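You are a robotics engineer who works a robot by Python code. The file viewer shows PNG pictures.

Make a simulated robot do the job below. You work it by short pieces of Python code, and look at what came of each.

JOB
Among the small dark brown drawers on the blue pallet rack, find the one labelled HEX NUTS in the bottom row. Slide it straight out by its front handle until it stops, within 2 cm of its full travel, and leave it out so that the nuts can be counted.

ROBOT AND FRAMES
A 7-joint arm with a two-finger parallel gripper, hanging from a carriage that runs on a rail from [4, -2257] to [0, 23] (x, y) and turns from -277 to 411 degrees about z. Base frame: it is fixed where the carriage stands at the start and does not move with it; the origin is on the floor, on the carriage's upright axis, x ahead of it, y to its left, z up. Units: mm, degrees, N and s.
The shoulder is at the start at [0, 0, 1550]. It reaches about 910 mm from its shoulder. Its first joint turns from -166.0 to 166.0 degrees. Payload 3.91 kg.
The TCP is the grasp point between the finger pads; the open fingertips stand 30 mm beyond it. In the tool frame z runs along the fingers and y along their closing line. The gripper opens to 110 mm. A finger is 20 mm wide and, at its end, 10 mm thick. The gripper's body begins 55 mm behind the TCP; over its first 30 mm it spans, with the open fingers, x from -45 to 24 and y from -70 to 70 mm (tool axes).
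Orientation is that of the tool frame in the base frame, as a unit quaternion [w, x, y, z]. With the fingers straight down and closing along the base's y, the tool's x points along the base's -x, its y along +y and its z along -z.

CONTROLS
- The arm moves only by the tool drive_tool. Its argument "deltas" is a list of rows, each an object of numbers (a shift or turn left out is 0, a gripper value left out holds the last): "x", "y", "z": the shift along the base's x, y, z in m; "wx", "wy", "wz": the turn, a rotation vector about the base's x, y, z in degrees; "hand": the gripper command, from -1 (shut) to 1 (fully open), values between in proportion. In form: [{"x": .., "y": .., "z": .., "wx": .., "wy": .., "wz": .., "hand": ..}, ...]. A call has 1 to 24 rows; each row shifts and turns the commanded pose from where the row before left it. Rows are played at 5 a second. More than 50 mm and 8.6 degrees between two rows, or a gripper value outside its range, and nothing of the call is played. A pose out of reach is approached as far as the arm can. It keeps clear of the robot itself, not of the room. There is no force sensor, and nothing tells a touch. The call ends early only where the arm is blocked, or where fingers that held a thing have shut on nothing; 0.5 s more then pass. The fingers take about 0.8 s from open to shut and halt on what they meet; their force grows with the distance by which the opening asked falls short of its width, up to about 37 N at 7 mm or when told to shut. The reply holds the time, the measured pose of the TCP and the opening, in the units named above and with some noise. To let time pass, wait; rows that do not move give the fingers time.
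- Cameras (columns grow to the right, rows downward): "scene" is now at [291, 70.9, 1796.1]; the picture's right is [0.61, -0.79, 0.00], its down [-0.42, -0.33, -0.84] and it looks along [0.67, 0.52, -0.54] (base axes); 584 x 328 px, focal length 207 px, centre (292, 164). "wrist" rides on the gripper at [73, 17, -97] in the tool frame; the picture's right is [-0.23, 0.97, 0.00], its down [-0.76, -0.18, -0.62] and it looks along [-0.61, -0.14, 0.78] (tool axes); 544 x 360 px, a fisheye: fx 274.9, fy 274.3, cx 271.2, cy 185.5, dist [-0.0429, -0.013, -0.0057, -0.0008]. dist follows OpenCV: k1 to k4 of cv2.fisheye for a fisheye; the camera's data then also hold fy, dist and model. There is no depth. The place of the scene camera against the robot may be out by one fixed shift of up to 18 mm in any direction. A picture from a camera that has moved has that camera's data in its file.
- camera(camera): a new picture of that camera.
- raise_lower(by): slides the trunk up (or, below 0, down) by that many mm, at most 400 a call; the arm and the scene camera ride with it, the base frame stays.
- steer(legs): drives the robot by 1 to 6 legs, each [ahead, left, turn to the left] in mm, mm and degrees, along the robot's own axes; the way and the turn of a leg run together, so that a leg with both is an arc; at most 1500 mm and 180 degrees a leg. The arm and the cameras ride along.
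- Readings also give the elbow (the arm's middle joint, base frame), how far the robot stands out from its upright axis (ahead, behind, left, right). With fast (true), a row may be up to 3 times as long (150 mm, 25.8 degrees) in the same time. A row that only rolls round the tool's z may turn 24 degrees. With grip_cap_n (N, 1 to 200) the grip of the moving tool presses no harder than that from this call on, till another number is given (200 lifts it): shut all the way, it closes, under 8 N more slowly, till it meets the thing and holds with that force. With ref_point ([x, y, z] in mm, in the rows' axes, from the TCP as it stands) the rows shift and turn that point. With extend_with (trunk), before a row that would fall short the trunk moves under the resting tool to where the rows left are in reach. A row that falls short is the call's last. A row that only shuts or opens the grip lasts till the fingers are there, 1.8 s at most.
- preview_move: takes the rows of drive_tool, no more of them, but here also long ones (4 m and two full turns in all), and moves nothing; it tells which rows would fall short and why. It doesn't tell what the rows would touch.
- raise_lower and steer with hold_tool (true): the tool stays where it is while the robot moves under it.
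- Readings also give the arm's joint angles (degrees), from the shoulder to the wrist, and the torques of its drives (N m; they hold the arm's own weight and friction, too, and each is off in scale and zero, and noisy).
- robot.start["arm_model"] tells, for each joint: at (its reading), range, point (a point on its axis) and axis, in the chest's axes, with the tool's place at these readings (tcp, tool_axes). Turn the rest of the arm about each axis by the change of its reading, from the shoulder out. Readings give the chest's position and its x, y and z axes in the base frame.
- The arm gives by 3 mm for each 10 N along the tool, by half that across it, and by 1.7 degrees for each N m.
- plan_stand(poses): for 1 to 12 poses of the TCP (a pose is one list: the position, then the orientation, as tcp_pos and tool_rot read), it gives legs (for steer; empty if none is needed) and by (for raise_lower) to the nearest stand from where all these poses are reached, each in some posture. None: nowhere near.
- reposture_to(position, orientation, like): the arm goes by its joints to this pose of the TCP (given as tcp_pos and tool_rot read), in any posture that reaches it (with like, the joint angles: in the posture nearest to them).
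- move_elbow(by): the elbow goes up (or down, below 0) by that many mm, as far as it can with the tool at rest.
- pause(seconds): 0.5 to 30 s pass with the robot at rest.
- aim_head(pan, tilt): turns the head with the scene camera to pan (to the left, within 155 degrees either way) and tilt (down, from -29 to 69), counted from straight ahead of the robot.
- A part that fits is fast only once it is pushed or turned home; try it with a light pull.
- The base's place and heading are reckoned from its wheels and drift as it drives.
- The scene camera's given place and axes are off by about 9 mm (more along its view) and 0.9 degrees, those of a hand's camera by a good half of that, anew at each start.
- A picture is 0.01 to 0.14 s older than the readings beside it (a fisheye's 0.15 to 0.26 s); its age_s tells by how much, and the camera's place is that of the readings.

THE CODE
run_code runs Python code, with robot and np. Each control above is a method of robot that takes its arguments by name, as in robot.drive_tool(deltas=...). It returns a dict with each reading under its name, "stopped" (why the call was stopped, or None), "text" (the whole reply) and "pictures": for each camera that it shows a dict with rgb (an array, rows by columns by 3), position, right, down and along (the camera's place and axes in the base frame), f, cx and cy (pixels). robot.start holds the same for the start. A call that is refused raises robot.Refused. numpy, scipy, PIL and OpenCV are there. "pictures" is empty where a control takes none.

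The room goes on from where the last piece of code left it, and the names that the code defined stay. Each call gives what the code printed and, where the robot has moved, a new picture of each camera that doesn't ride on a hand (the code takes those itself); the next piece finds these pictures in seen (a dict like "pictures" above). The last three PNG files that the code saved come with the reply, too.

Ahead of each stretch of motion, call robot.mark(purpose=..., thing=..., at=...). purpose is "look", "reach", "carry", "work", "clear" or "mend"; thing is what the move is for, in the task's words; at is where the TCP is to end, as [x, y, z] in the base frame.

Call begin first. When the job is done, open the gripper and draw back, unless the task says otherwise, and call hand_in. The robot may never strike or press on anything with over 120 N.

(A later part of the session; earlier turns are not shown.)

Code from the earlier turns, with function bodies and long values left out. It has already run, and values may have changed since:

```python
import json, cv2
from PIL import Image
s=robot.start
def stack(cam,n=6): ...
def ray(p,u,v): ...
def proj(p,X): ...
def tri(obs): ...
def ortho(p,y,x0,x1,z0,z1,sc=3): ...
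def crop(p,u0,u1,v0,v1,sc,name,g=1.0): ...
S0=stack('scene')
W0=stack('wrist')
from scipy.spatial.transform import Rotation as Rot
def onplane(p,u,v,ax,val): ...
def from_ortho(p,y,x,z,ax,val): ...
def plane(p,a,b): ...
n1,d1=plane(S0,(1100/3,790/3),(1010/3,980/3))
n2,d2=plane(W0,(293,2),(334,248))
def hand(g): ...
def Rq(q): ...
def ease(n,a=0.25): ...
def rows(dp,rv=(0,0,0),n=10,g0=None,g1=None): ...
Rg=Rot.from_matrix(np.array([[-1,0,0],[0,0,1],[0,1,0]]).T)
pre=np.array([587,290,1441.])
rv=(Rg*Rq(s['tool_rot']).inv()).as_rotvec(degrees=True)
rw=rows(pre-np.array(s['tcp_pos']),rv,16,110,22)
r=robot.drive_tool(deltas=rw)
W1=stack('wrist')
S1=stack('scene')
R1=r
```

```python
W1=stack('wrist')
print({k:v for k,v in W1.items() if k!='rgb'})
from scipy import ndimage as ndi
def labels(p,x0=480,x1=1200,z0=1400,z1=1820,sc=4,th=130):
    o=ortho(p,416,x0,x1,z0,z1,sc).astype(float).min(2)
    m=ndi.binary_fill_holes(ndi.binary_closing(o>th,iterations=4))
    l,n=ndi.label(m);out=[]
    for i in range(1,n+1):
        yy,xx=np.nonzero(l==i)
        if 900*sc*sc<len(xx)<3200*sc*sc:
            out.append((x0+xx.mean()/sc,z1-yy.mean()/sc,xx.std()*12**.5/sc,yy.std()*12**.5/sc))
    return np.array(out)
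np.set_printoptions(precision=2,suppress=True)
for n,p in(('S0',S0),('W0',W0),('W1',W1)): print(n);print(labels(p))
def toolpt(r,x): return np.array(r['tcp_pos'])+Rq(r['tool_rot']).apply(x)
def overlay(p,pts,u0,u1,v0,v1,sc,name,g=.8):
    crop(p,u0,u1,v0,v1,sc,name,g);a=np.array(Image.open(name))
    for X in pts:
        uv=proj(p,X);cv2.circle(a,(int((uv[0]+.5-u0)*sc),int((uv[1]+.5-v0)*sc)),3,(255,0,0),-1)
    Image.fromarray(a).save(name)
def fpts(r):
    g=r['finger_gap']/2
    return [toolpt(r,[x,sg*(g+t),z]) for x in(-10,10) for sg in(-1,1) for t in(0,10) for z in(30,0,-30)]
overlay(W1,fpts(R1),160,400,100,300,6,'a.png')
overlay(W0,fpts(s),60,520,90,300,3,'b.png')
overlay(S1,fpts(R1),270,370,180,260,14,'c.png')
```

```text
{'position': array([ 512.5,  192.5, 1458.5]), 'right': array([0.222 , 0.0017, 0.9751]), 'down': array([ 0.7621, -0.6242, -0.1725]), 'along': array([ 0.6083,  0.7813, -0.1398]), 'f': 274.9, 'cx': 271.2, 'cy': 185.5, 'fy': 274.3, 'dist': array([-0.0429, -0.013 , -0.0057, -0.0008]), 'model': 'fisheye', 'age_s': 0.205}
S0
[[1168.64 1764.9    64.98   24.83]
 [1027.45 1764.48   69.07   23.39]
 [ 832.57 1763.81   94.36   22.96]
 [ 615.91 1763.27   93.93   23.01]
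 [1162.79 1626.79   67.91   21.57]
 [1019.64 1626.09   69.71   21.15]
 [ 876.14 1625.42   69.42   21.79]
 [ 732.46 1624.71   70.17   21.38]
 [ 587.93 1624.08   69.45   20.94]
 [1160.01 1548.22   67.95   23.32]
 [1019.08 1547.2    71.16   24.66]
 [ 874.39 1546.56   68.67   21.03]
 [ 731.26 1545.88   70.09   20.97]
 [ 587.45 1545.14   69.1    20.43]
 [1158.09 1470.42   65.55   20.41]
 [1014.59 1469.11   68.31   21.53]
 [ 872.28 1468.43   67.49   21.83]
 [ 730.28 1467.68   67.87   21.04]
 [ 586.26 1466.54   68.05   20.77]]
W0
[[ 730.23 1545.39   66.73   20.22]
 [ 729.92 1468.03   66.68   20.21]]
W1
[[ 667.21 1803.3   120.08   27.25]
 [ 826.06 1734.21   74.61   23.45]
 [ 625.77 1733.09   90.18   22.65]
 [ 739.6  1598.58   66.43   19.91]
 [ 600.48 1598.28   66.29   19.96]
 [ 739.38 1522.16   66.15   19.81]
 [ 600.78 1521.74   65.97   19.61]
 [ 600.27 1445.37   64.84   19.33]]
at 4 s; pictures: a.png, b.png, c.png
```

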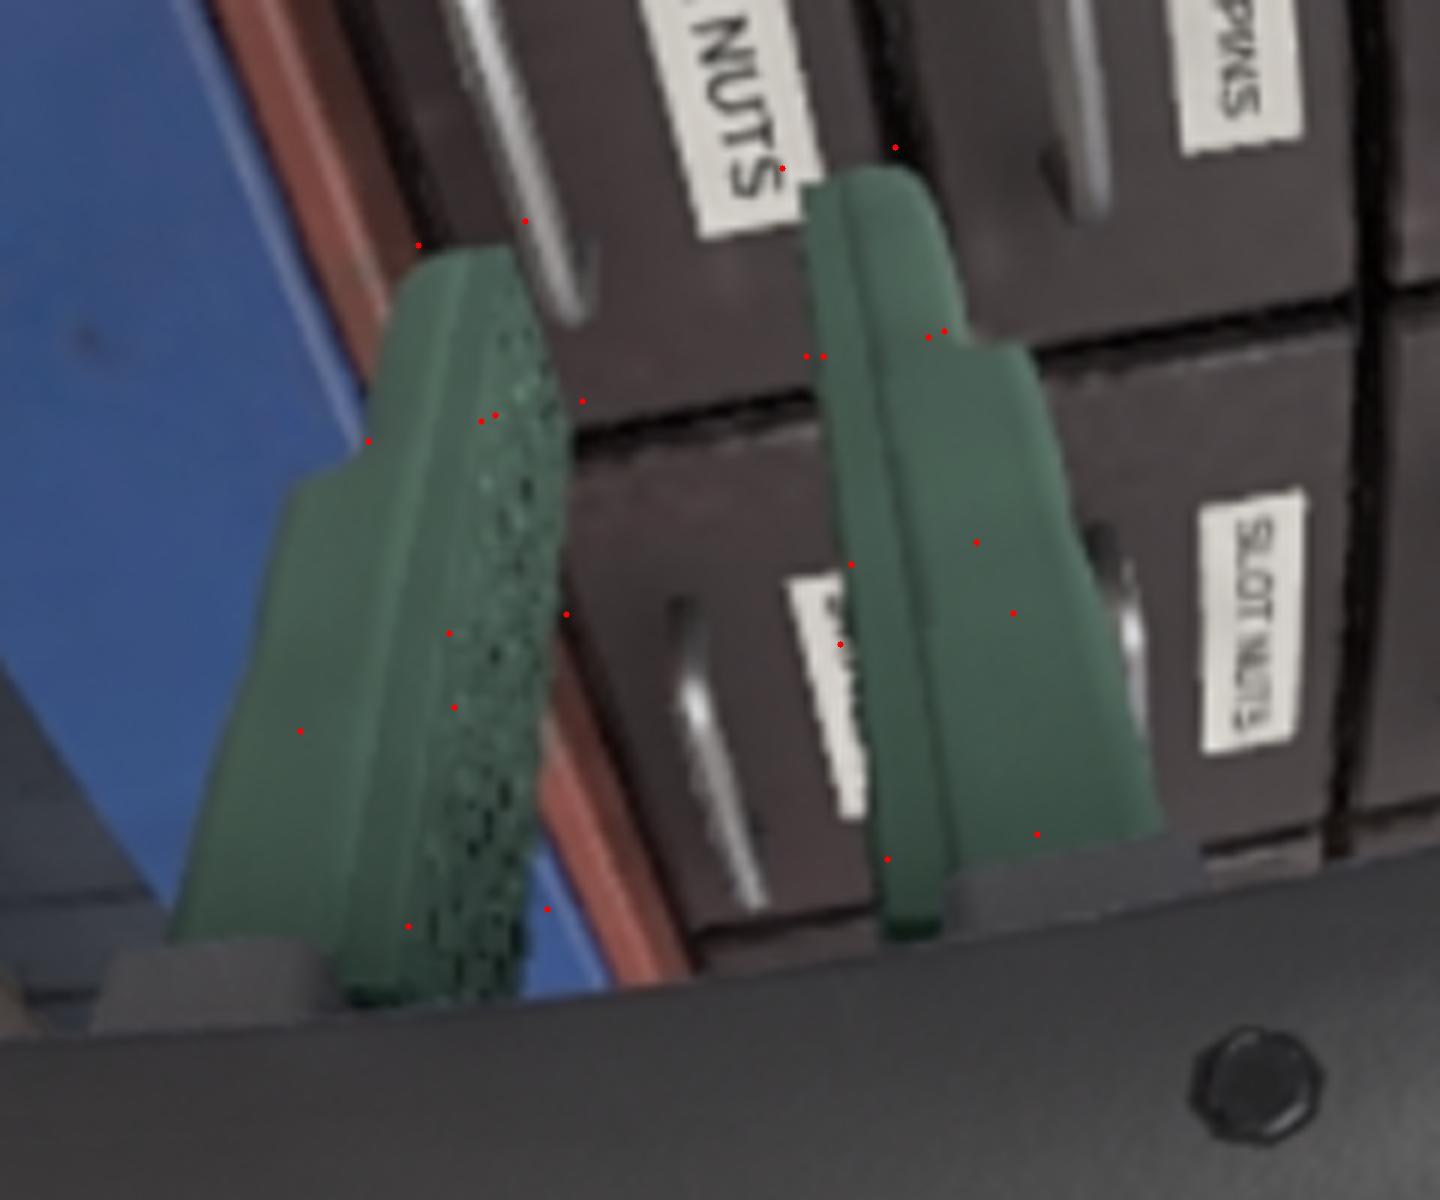

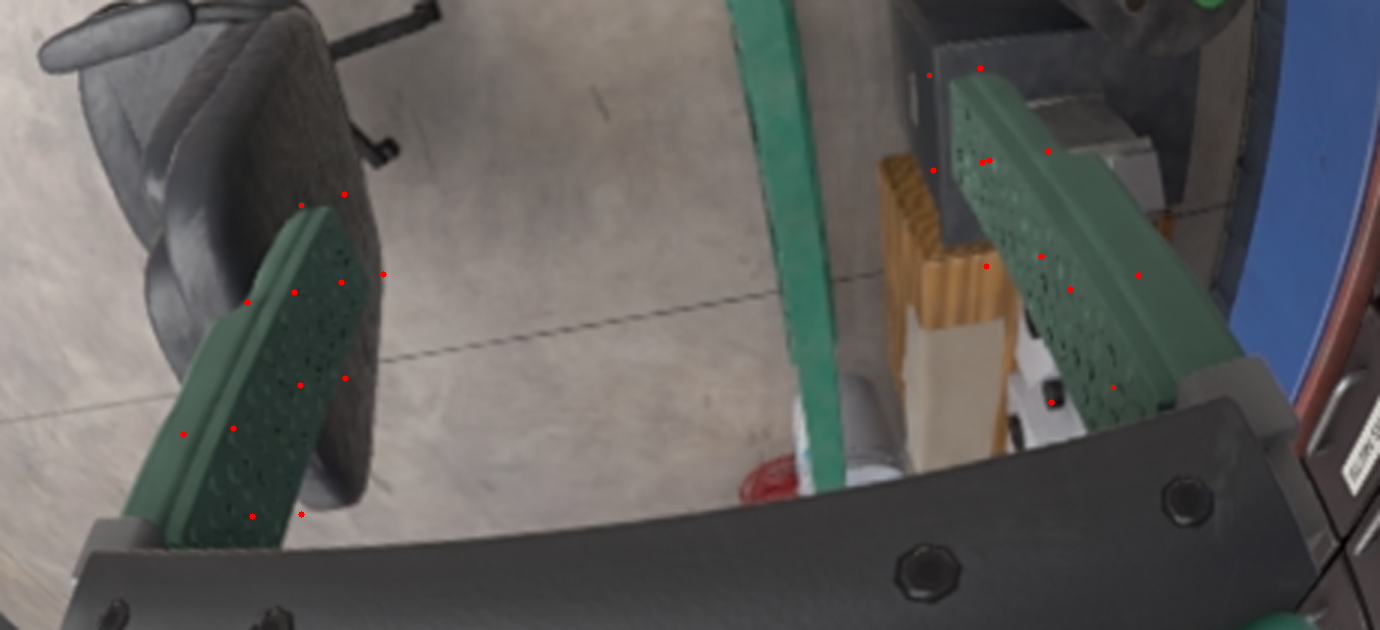

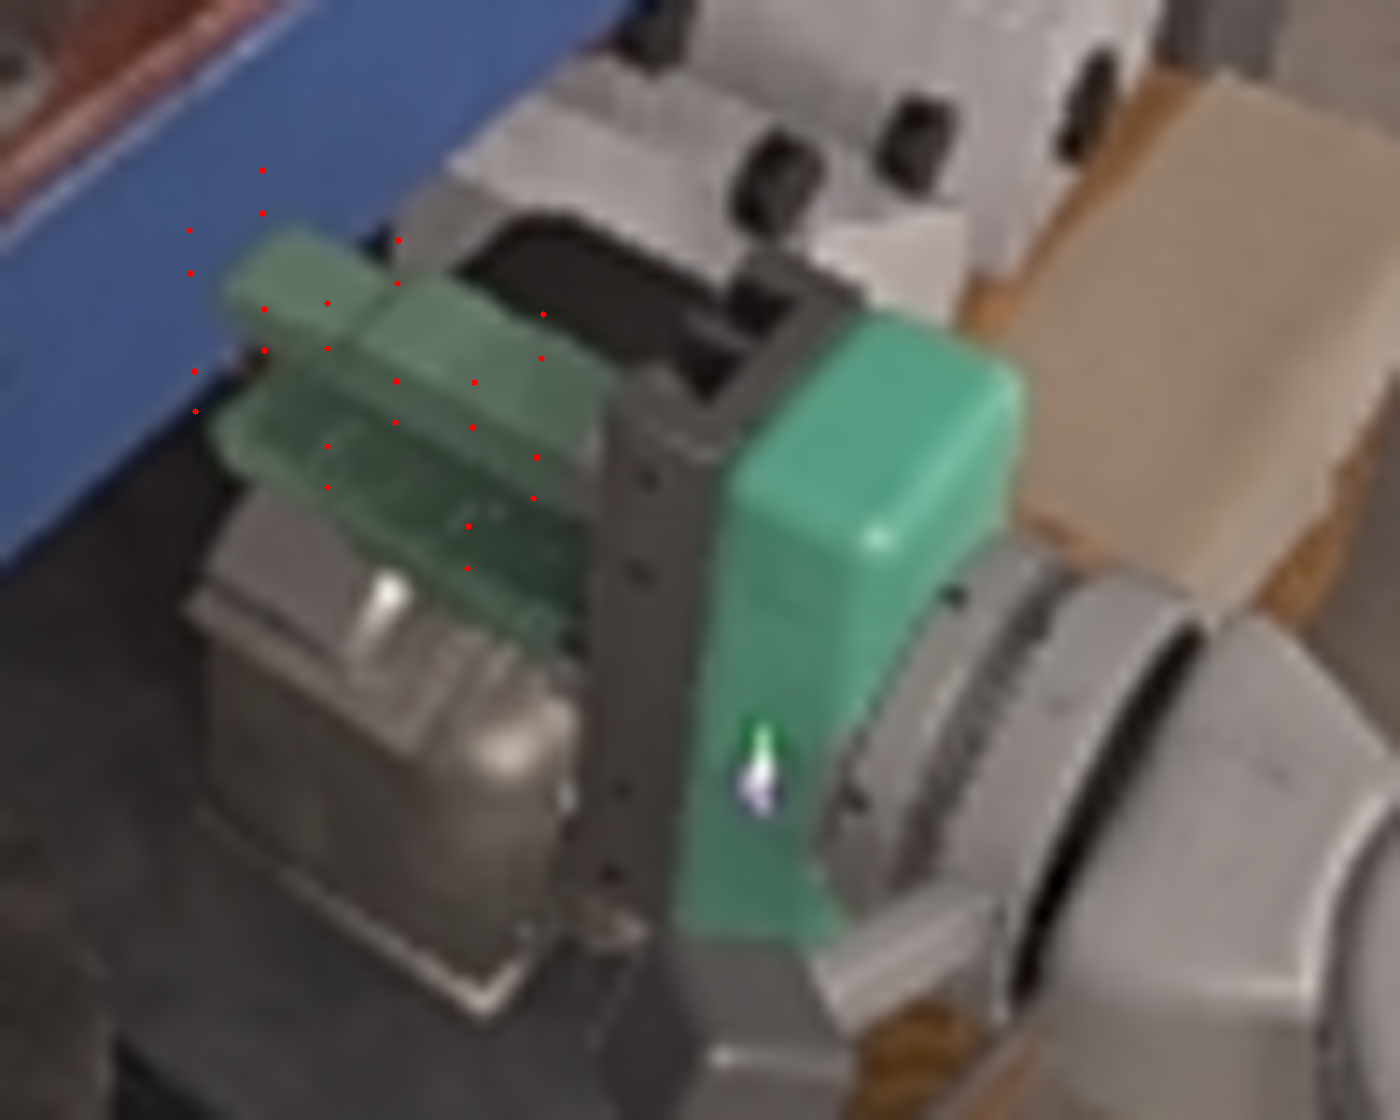

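```python
from scipy.optimize import least_squares
def corr(p,e):
    q=dict(p);M=np.array([p['right'],p['down'],p['along']]).T
    q['position']=p['position']+M@e[:3];M2=M@Rot.from_rotvec(e[3:6],degrees=True).as_matrix()
    q['right'],q['down'],q['along']=M2.T;return q
OBS=[]
def addobs(p,cam,L,x0,z0,skip=()):
    for x,z,w_,h_ in L:
        i=round((x-x0)/141);j=round((z-z0)/77.5)
        if 0<=j<=2 and 0<=i<=5 and abs(z-z0-77.5*j)<15 and (i,j) not in skip:
            OBS.append((p,cam,i,j,proj(p,[x,416,z])))
addobs(S0,1,labels(S0),586,1466);addobs(W0,0,labels(W0),590,1468);addobs(W1,0,labels(W1),600,1445,skip=[(0,0)])
OBS.append((W1,0,0,0,proj(W1,[601.0,416,1445.5])))
# finger tip inner corners (near side), read from the overlays
FO=[(W1,0,R1,[9,-1,29.5],(160+513/6-.5,100+247/6-.5)),(W1,0,R1,[9,1,29.5],(160+803/6-.5,100+186/6-.5)),
    (W0,0,s,[9,-1,29.5],(60+331/3-.5,90+207/3-.5)),(W0,0,s,[9,1,29.5],(60+951/3-.5,90+81/3-.5))]
SO=[(S1,R1,[0,23.1/2+10,29],(270+258/14-.5,180+255/14-.5))]
def grid(v,i,j): return v[12:15]+Rot.from_euler('z',v[17],degrees=True).apply([v[15]*i,0,v[16]*j])
def res(v):
    o=[]
    for p,c,i,j,uv in OBS: o+=list((proj(corr(p,v[6*c:6*c+6]),grid(v,i,j))-uv)/.3)
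    for p,c,r_,x,uv in FO: o+=list((proj(corr(p,v[:6]),toolpt(r_,[x[0],x[1]*r_['finger_gap']/2,x[2]]))-uv)/1.5)
    for p,r_,x,uv in SO: o+=list((proj(corr(p,v[6:12]),toolpt(r_,x))-uv)/.7)
    o+=list(v[:6]/[3,3,6,.4,.4,.4])+list(v[6:12]/[10,10,12,.7,.7,.7])
    return np.array(o)
v0=np.r_[np.zeros(12),610,445,1445,155,84,0]
f=least_squares(res,v0);V=f.x;print(V,f.cost);print(np.sqrt(np.diag(np.linalg.inv(f.jac.T@f.jac))));print(f.fun)
yf=V[13]
for n,p,c in(('a',W1,0),('b',W0,0),('c',S0,1)):
    Image.fromarray((255*(ortho(corr(p,V[6*c:6*c+6]),yf,510,730,1360,1480,7)/255)**.7).astype(np.uint8)).save(n+'.png')
```

```text
[  -0.21   -2.37    8.34   -0.08   -0.07    0.14   -7.97  -11.78    7.23
   -0.5     0.48   -0.2   614.9   450.1  1442.75  155.19   85.34   -0.06] 5.916087055379189
[0.64 0.79 1.14 0.26 0.18 0.12 2.73 2.29 4.5  0.19 0.25 0.21 1.41 2.04
 0.68 1.75 0.8  0.31]
[-0.19  0.1  -0.1   0.01 -0.04 -0.05 -0.17 -0.1  -0.06 -0.16  0.04  0.02
 -0.54  0.14  0.18 -0.14  0.    0.04 -0.14  0.16 -0.05  0.33  0.55 -0.31
  0.54 -0.12  0.02  0.39  0.43 -0.06  0.08 -0.1   0.04  0.39 -0.03 -0.51
 -0.28  0.18  0.06  0.36  0.28 -0.14 -0.21 -0.07  1.11 -0.48 -0.75  0.08
  0.11  0.15 -0.21  0.17 -0.86 -0.43 -0.07 -0.79  1.39 -0.2  -0.18  0.36
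 -0.8  -1.18  0.6  -0.72  0.69 -0.29]
at 4 s; pictures: a.png, b.png, c.png
```

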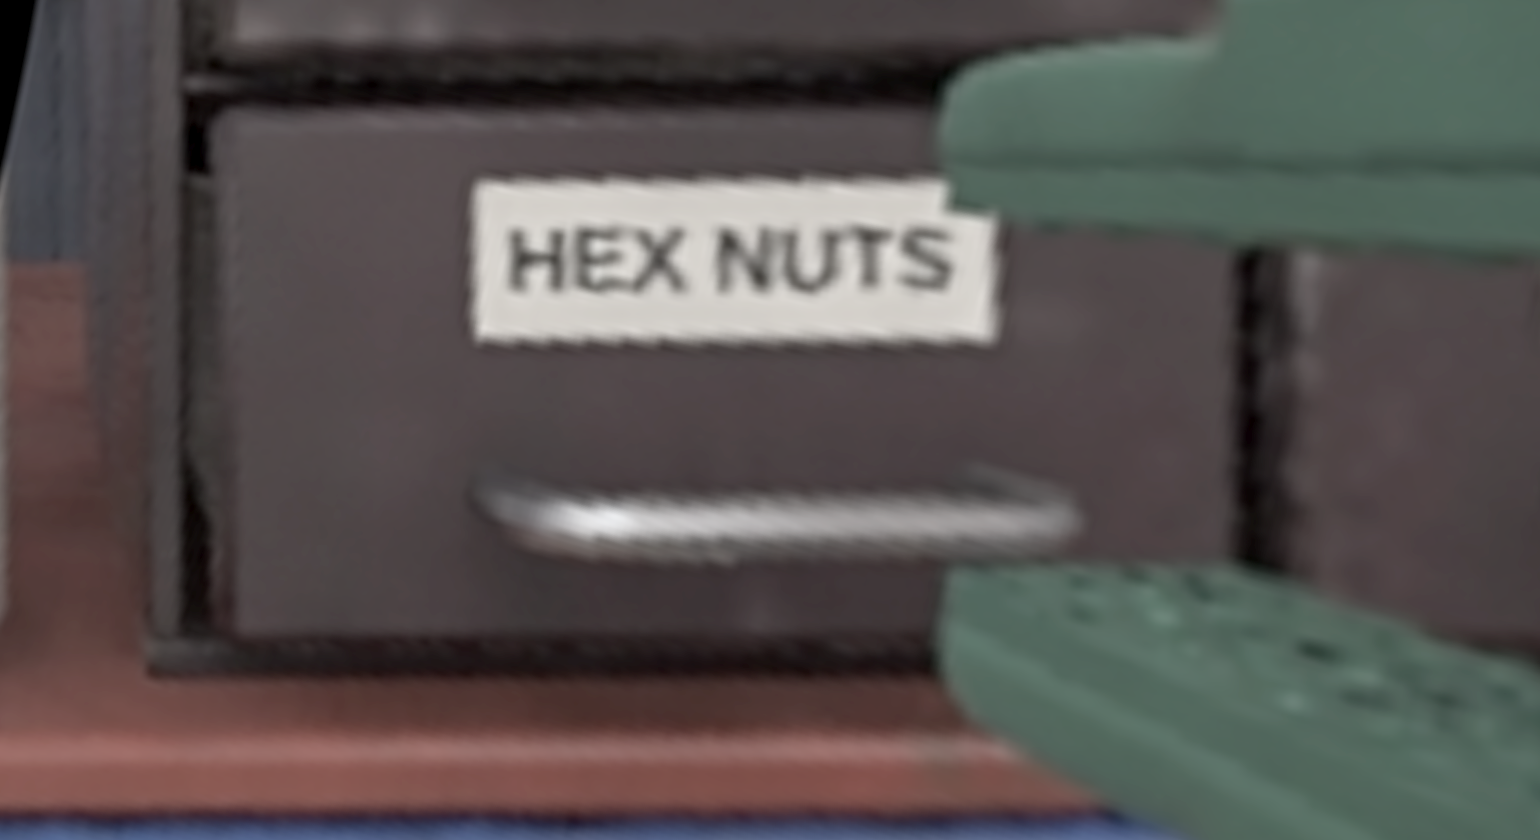

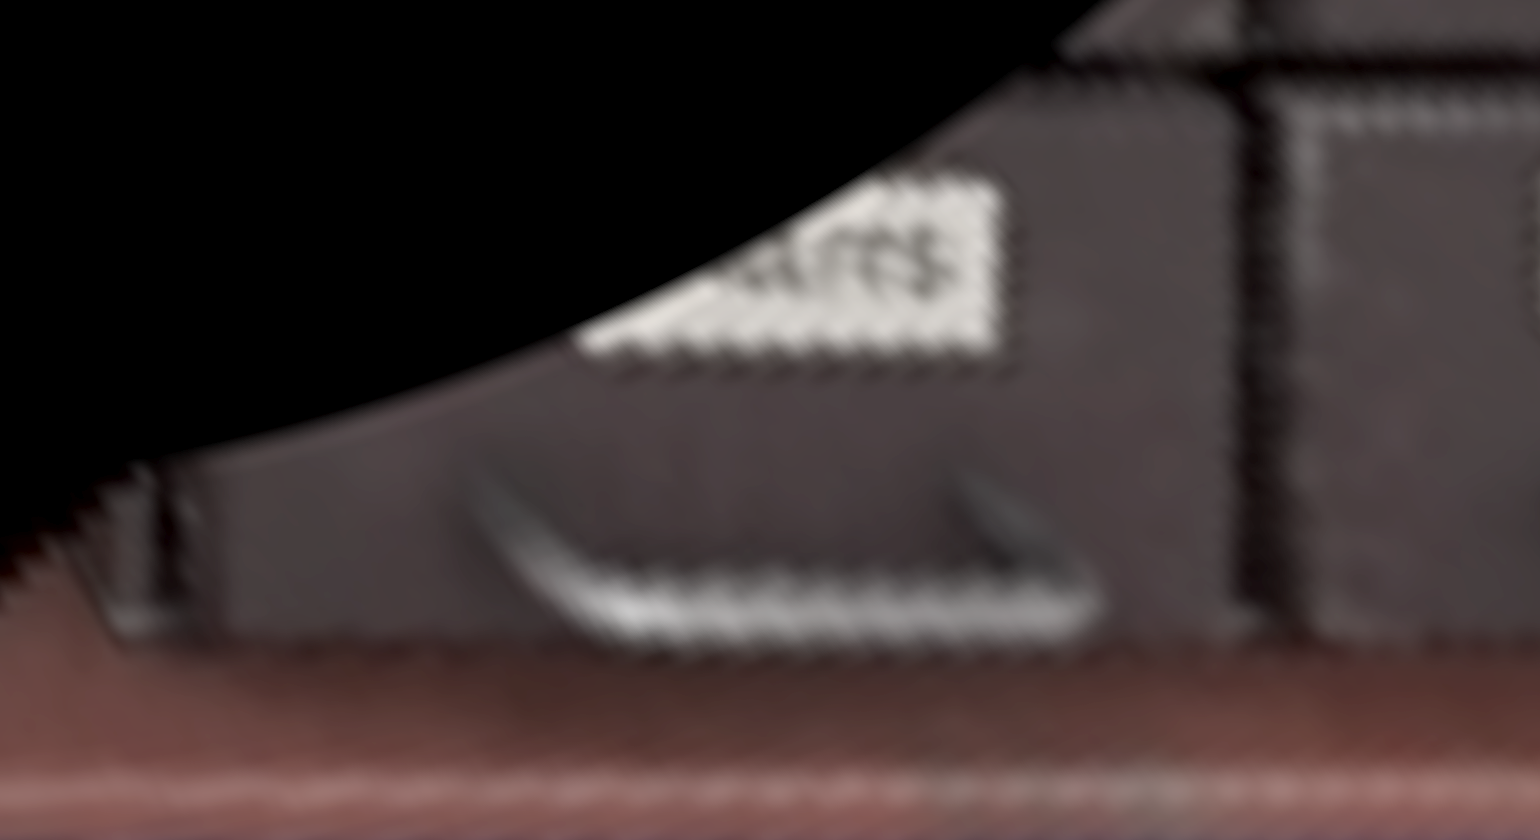

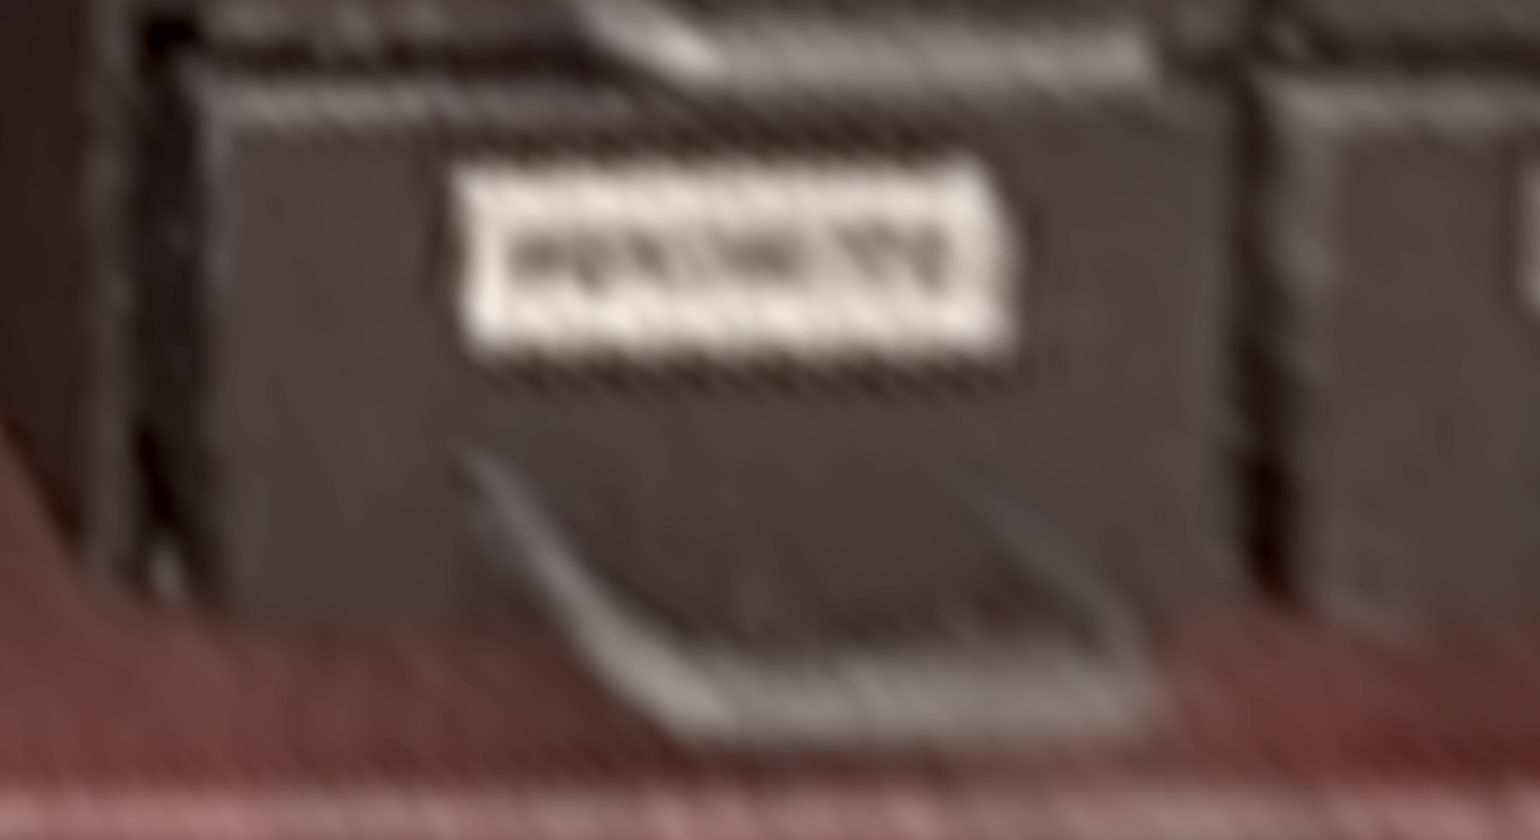

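```python
cW1,cW0,cS0=corr(W1,V[:6]),corr(W0,V[:6]),corr(S0,V[6:12])
def o2(p,a,b): return (p,*proj(p,[510+a/7,yf,1480-b/7]))
def line_yz(items):
    A=[];B=[]
    for p,b in items:
        c=p['position'][1:];d=np.array([yf,1480-b/7])-c;n=np.array([-d[1],d[0]]);n/=np.linalg.norm(n);A.append(n);B.append(n@c)
    x=np.linalg.lstsq(A,B,rcond=None)[0];return x,np.array(A)@x-B
print('bar',line_yz([(cW1,524),(cW0,611),(cS0,697)]))
print('shelf edge',line_yz([(cW1,745),(cW0,790),(cS0,815)]))
print('cab foot',tri([o2(cW1,150,675),o2(cW0,118,645),o2(cS0,90,590)]))
print('cam',cW1['position'])
# cabinet back: left side seen from wrist
X=tri([o2(cW1,150,675),o2(cW0,118,645),o2(cS0,90,590)])[0]
print('back',from_ortho(cW1,yf,510+88/7,1480-300/7,0,X[0]),from_ortho(cW1,yf,510+92/7,1480-420/7,2,X[2]),'shelf back',from_ortho(cW1,yf,510+40/7,1480-265/7,2,X[2]))
print('side visible to',onplane(cS0,497/3,303/3,0,X[0]))
crop(W1,180,460,0,70,6,'a.png',.6)
crop(S0,0,240,0,240,5,'b.png',.7)
print(robot.preview_move(deltas=[dict(x=.028,y=.09,z=-.031),dict(y=.033),dict(y=-.4)])['text'])
```

```text
bar (array([ 423.64, 1410.37]), array([-0.32,  0.68, -0.4 ]))
shelf edge (array([ 438.09, 1377.01]), array([-0.57,  1.15, -0.63]))
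cab foot (array([ 532.17,  464.97, 1378.82]), [array([-0.4, -0.1]), array([0.2, 0.3]), array([0. , 0.1])])
cam [ 515.72  200.5  1457.54]
back [ 532.17  799.81 1408.56] [ 531.28  723.88 1378.82] shelf back [ 515.69 1476.44 1378.82]
side visible to [ 532.17  694.53 1638.85]
every row is in reach
at 4 s; pictures: scene, a.png, b.png
```

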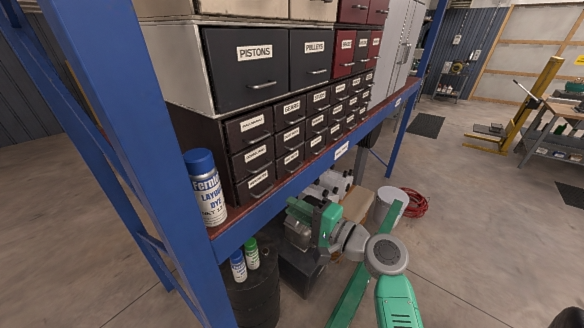

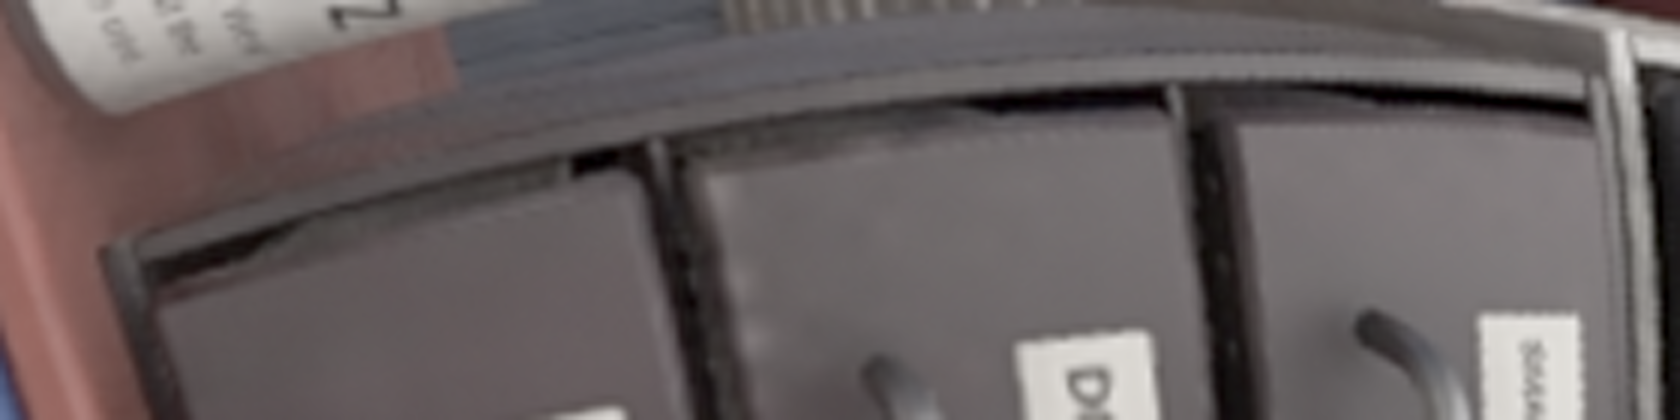

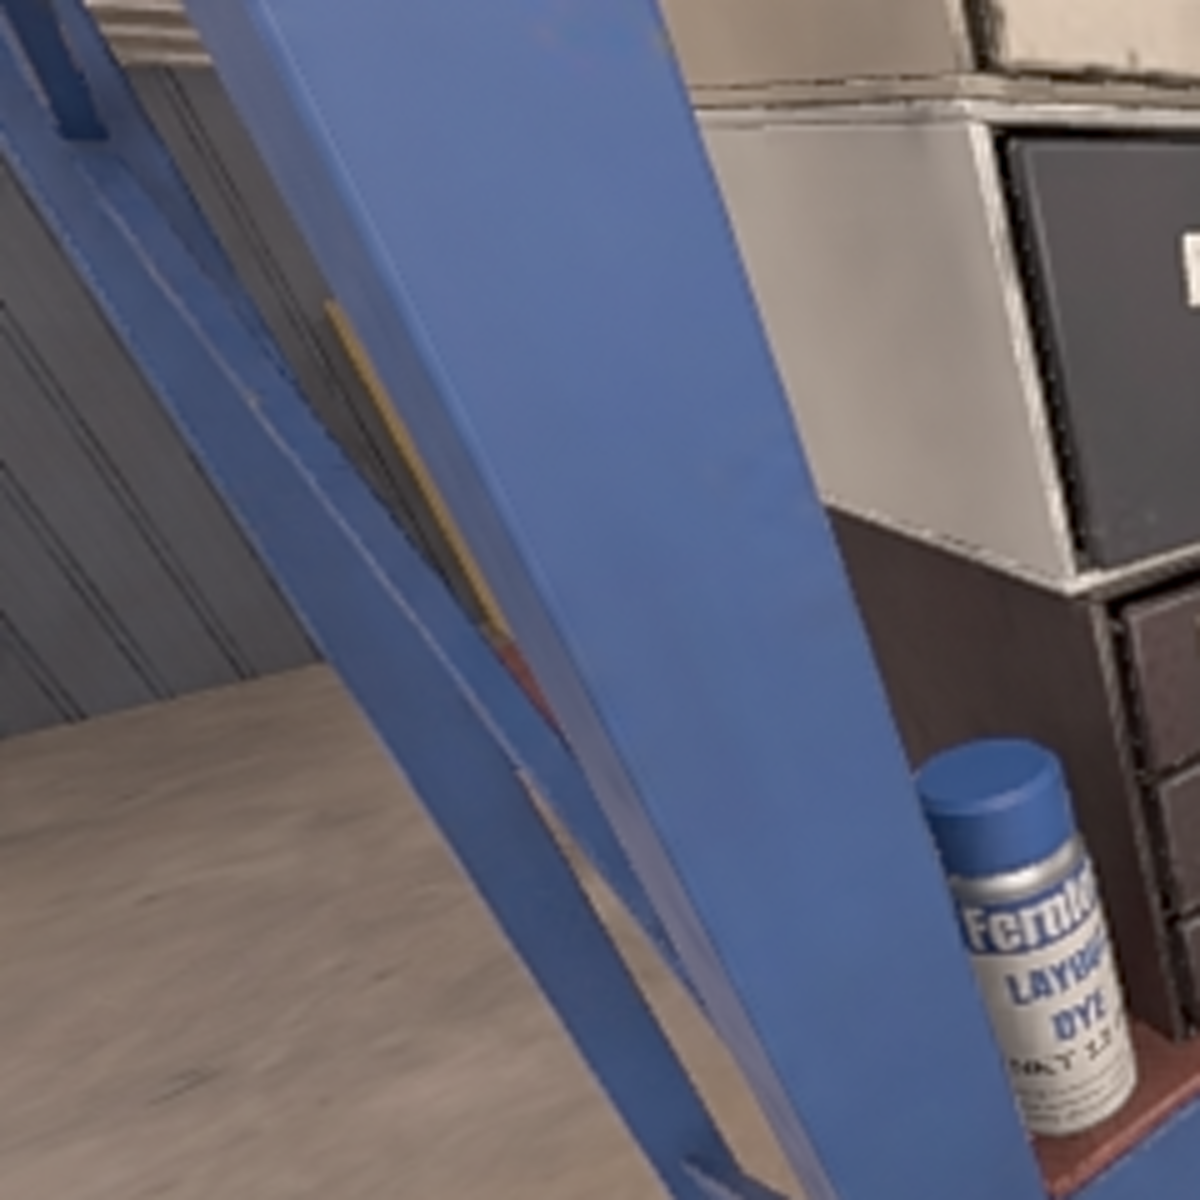

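```python
p0=np.array(R1['tcp_pos']);G=np.array([615,413.5,1410.3])
c=np.r_[0,np.cumsum(ease(10,.35))]
u=np.clip(c/.7,0,1);lat=np.sin(u*np.pi/2)
P=np.stack([p0[0]+(G[0]-p0[0])*lat,p0[1]+(G[1]-p0[1])*c,p0[2]+(G[2]-p0[2])*lat],1)
rw=[dict(x=float(d[0]),y=float(d[1]),z=float(d[2])) for d in np.diff(P,axis=0)/1e3]
robot.mark(purpose='reach',thing='front handle of the HEX NUTS drawer',at=G.tolist())
r=robot.drive_tool(deltas=rw);print(r['text']);R2=r
robot.camera(camera='wrist')
W2=stack('wrist');S2=stack('scene');cW2=corr(W2,V[:6])
overlay(cW2,[[x,423.6,1410.4] for x in(585,600,615,630,645)]+[grid(V,i,j) for i in(0,1) for j in(0,1,2)],0,544,0,360,3,'a.png')
crop(S2,200,340,140,250,10,'b.png',.8)
print(robot.camera(camera='scene')['text'])
```

```text
time_s: 6.2
tcp_pos: [613.7, 412.2, 1409.5]
tool_rot: [0.001, -0.003, 0.708, 0.706]
finger_gap: 23.1
joint angles: [1.1, 60.7, -51.0, 51.3, 127.6, -53.8, 8.5]
joint torques: [-0.82, 19.1, 5.78, 7.21, 0.99, 0.13, 0.2]
elbow: [321.6, 23.9, 1396.3]
joints allow a turn about the tool's z of: [170.0, -180.0]
trunk travel left (down, up): [-472.0, 108.0]
robot x, y, heading: [-3.4, 1.5, -0.1]
stands out: [664.0, 94.0, 443.0, 94.0]
chest position: [-1.3, 0.6, 1549.6]
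chest axes: [[1.0, 0.0, 0.0], [0.0, 1.0, 0.0], [0.0, 0.0, 1.0]]
head pan, tilt: [37.9, 32.5]
taken
at 6 s; pictures: scene, a.png, b.png
```

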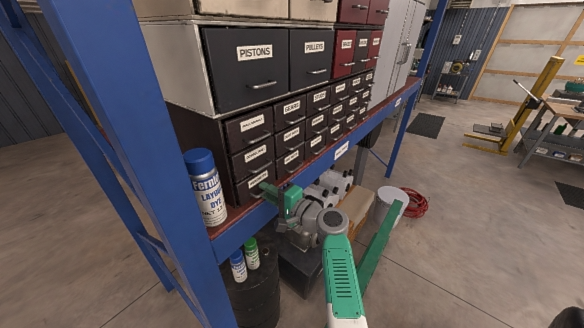

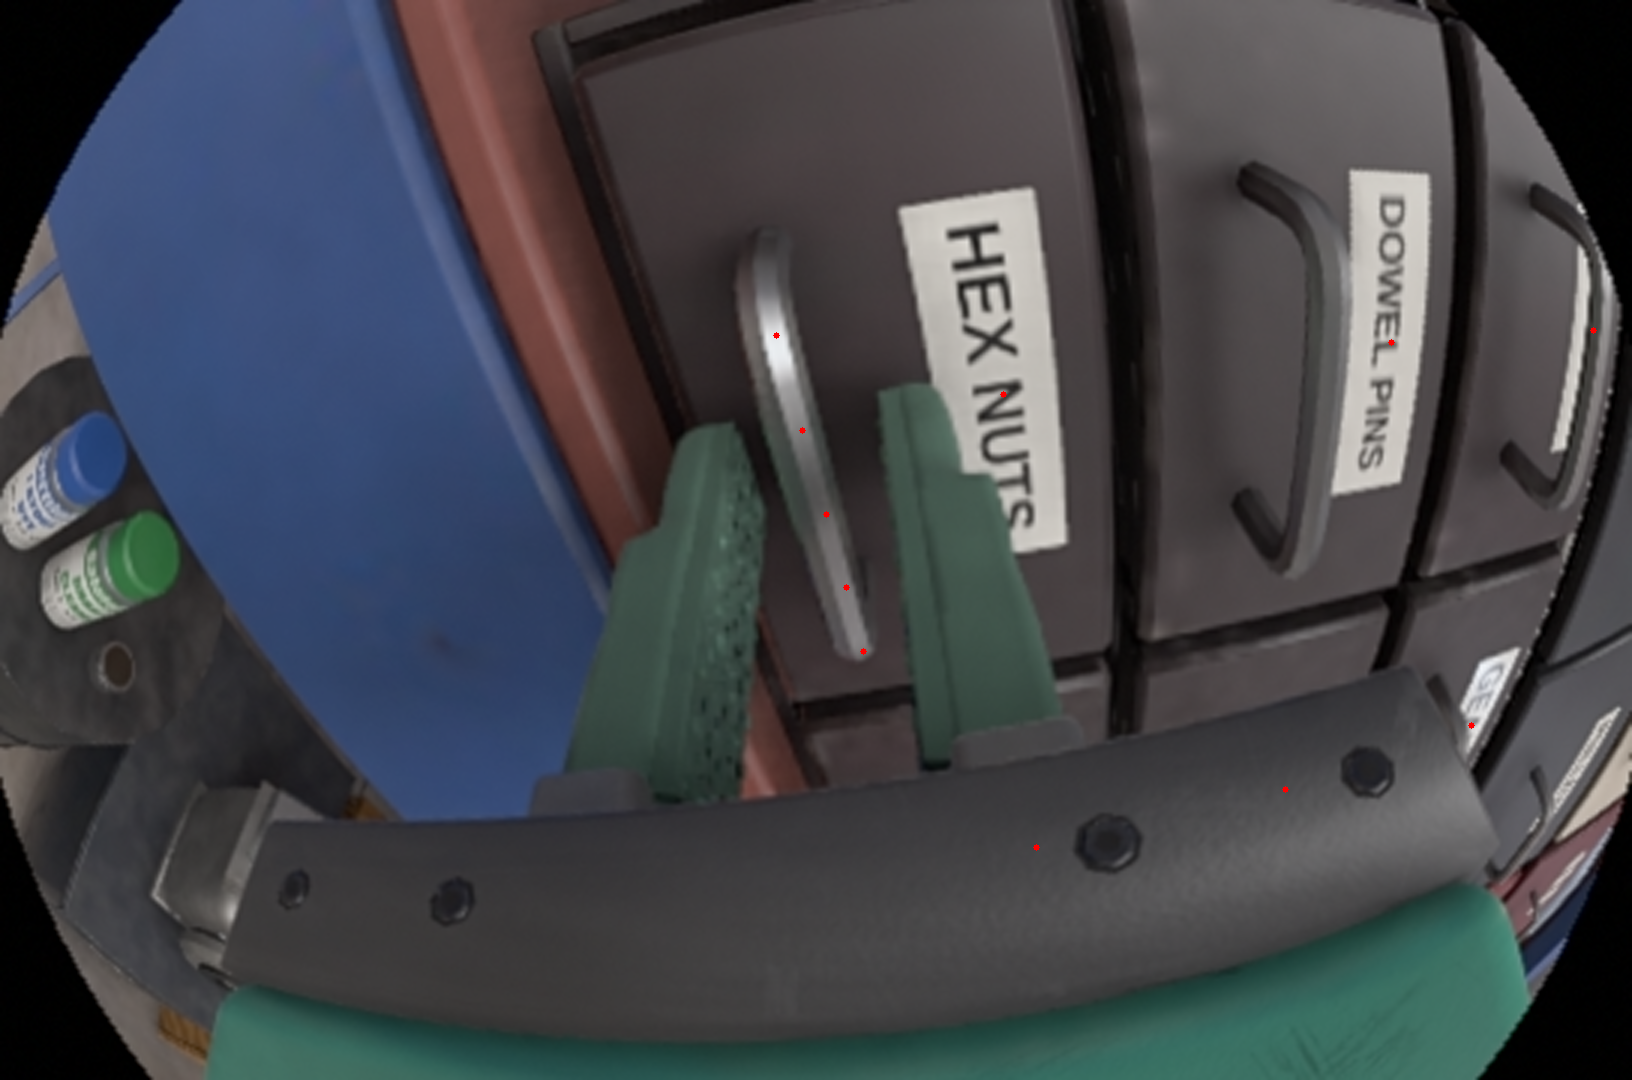

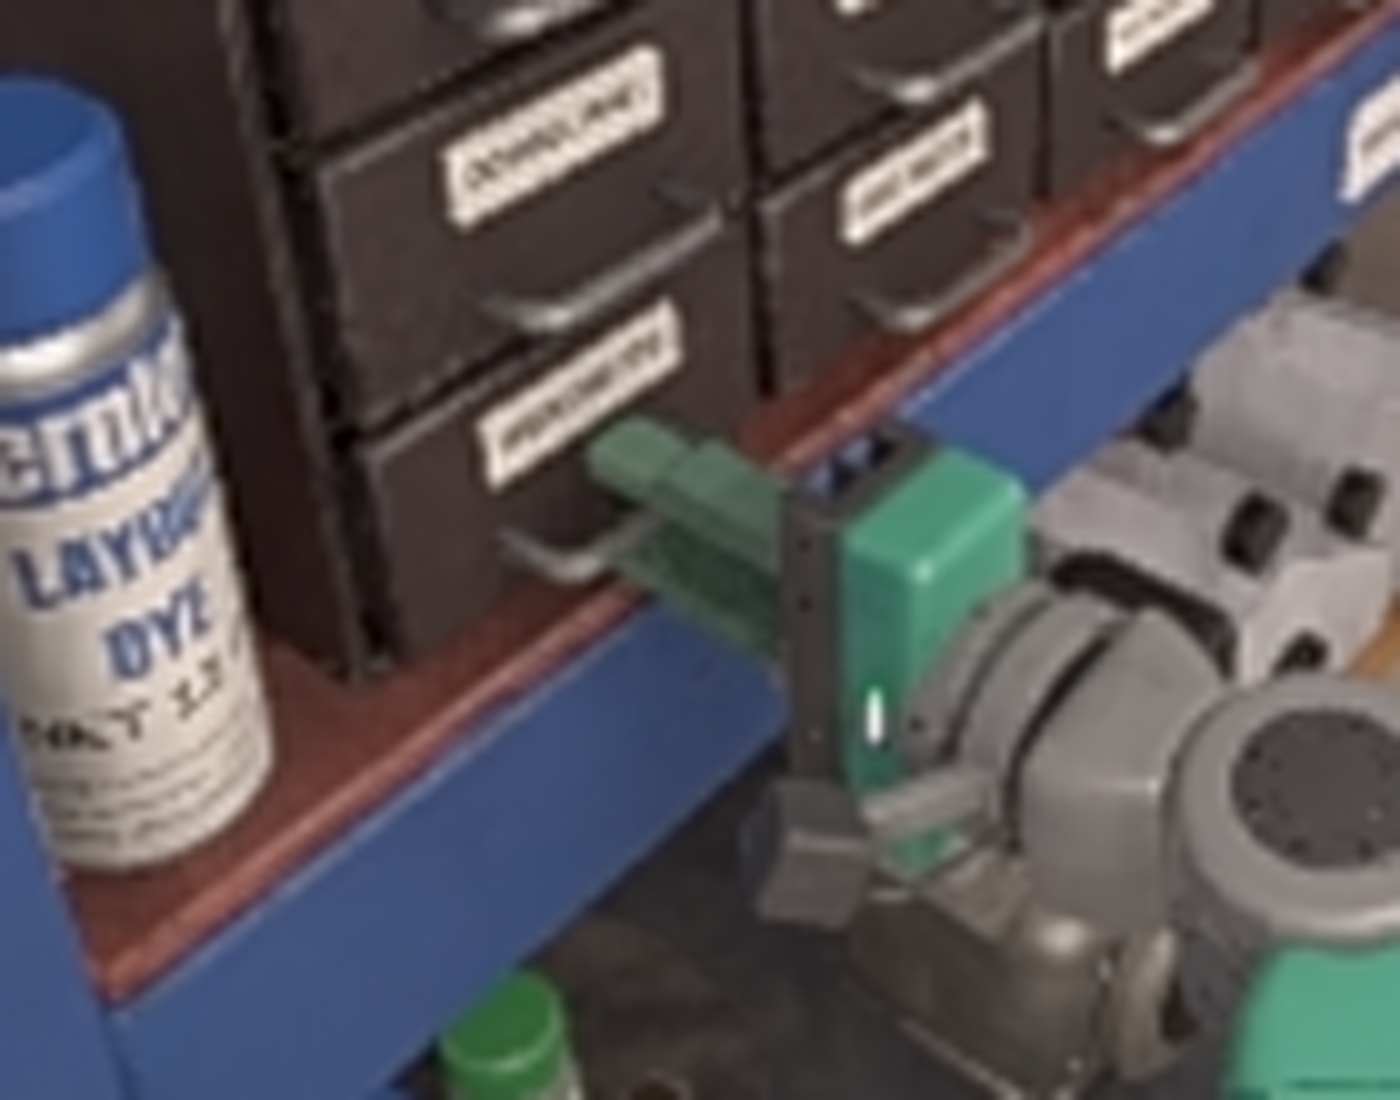

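```python
def brief(r): print(r['time_s'],r['tcp_pos'],r['tool_rot'],r['finger_gap'],r['joint torques'],r['stopped'])
r=robot.drive_tool(deltas=[dict(hand=-1)]);brief(r);R3=r
if 3<r['finger_gap']<13 and not r['stopped']:
    W3=robot.camera(camera='wrist')['pictures']['wrist']
    robot.mark(purpose='work',thing='HEX NUTS drawer, pulled out by its handle',at=[614,262,1410])
    r=robot.drive_tool(deltas=rows([0,-150,0],n=12));brief(r);R4=r;cmd=150
    print(r['text'])
robot.camera(camera='wrist')
W4=stack('wrist');S4=stack('scene')
crop(W4,0,544,0,360,3,'a.png',.7)
crop(S4,200,360,140,270,9,'b.png',.6)
```

```text
6.8 [613.8, 412.3, 1409.1] [0.0, 0.0, 0.707, 0.707] 7.7 [-0.05, 19.41, 5.52, 7.44, 1.21, 0.01, 0.18] None
9.6 [614.6, 263.0, 1409.5] [0.0, 0.0, 0.707, 0.707] 7.7 [-0.05, 17.57, 5.78, 7.26, 1.39, -0.31, 0.15] None
time_s: 9.6
tcp_pos: [614.6, 263.0, 1409.5]
tool_rot: [0.0, 0.0, 0.707, 0.707]
finger_gap: 7.7
joint angles: [19.6, 55.1, -51.8, 64.3, 125.2, -63.7, 13.5]
joint torques: [-0.05, 17.57, 5.78, 7.26, 1.39, -0.31, 0.15]
elbow: [294.0, -75.6, 1365.4]
joints allow a turn about the tool's z of: [170.0, -190.0]
trunk travel left (down, up): [-472.0, 108.0]
robot x, y, heading: [-3.4, 1.5, -0.1]
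stands out: [663.0, 96.0, 293.0, 157.0]
chest position: [-1.2, 0.6, 1549.8]
chest axes: [[1.0, 0.0, 0.0001], [0.0, 1.0, 0.0], [-0.0001, 0.0, 1.0]]
head pan, tilt: [37.9, 32.5]
at 10 s; pictures: scene, a.png, b.png
```

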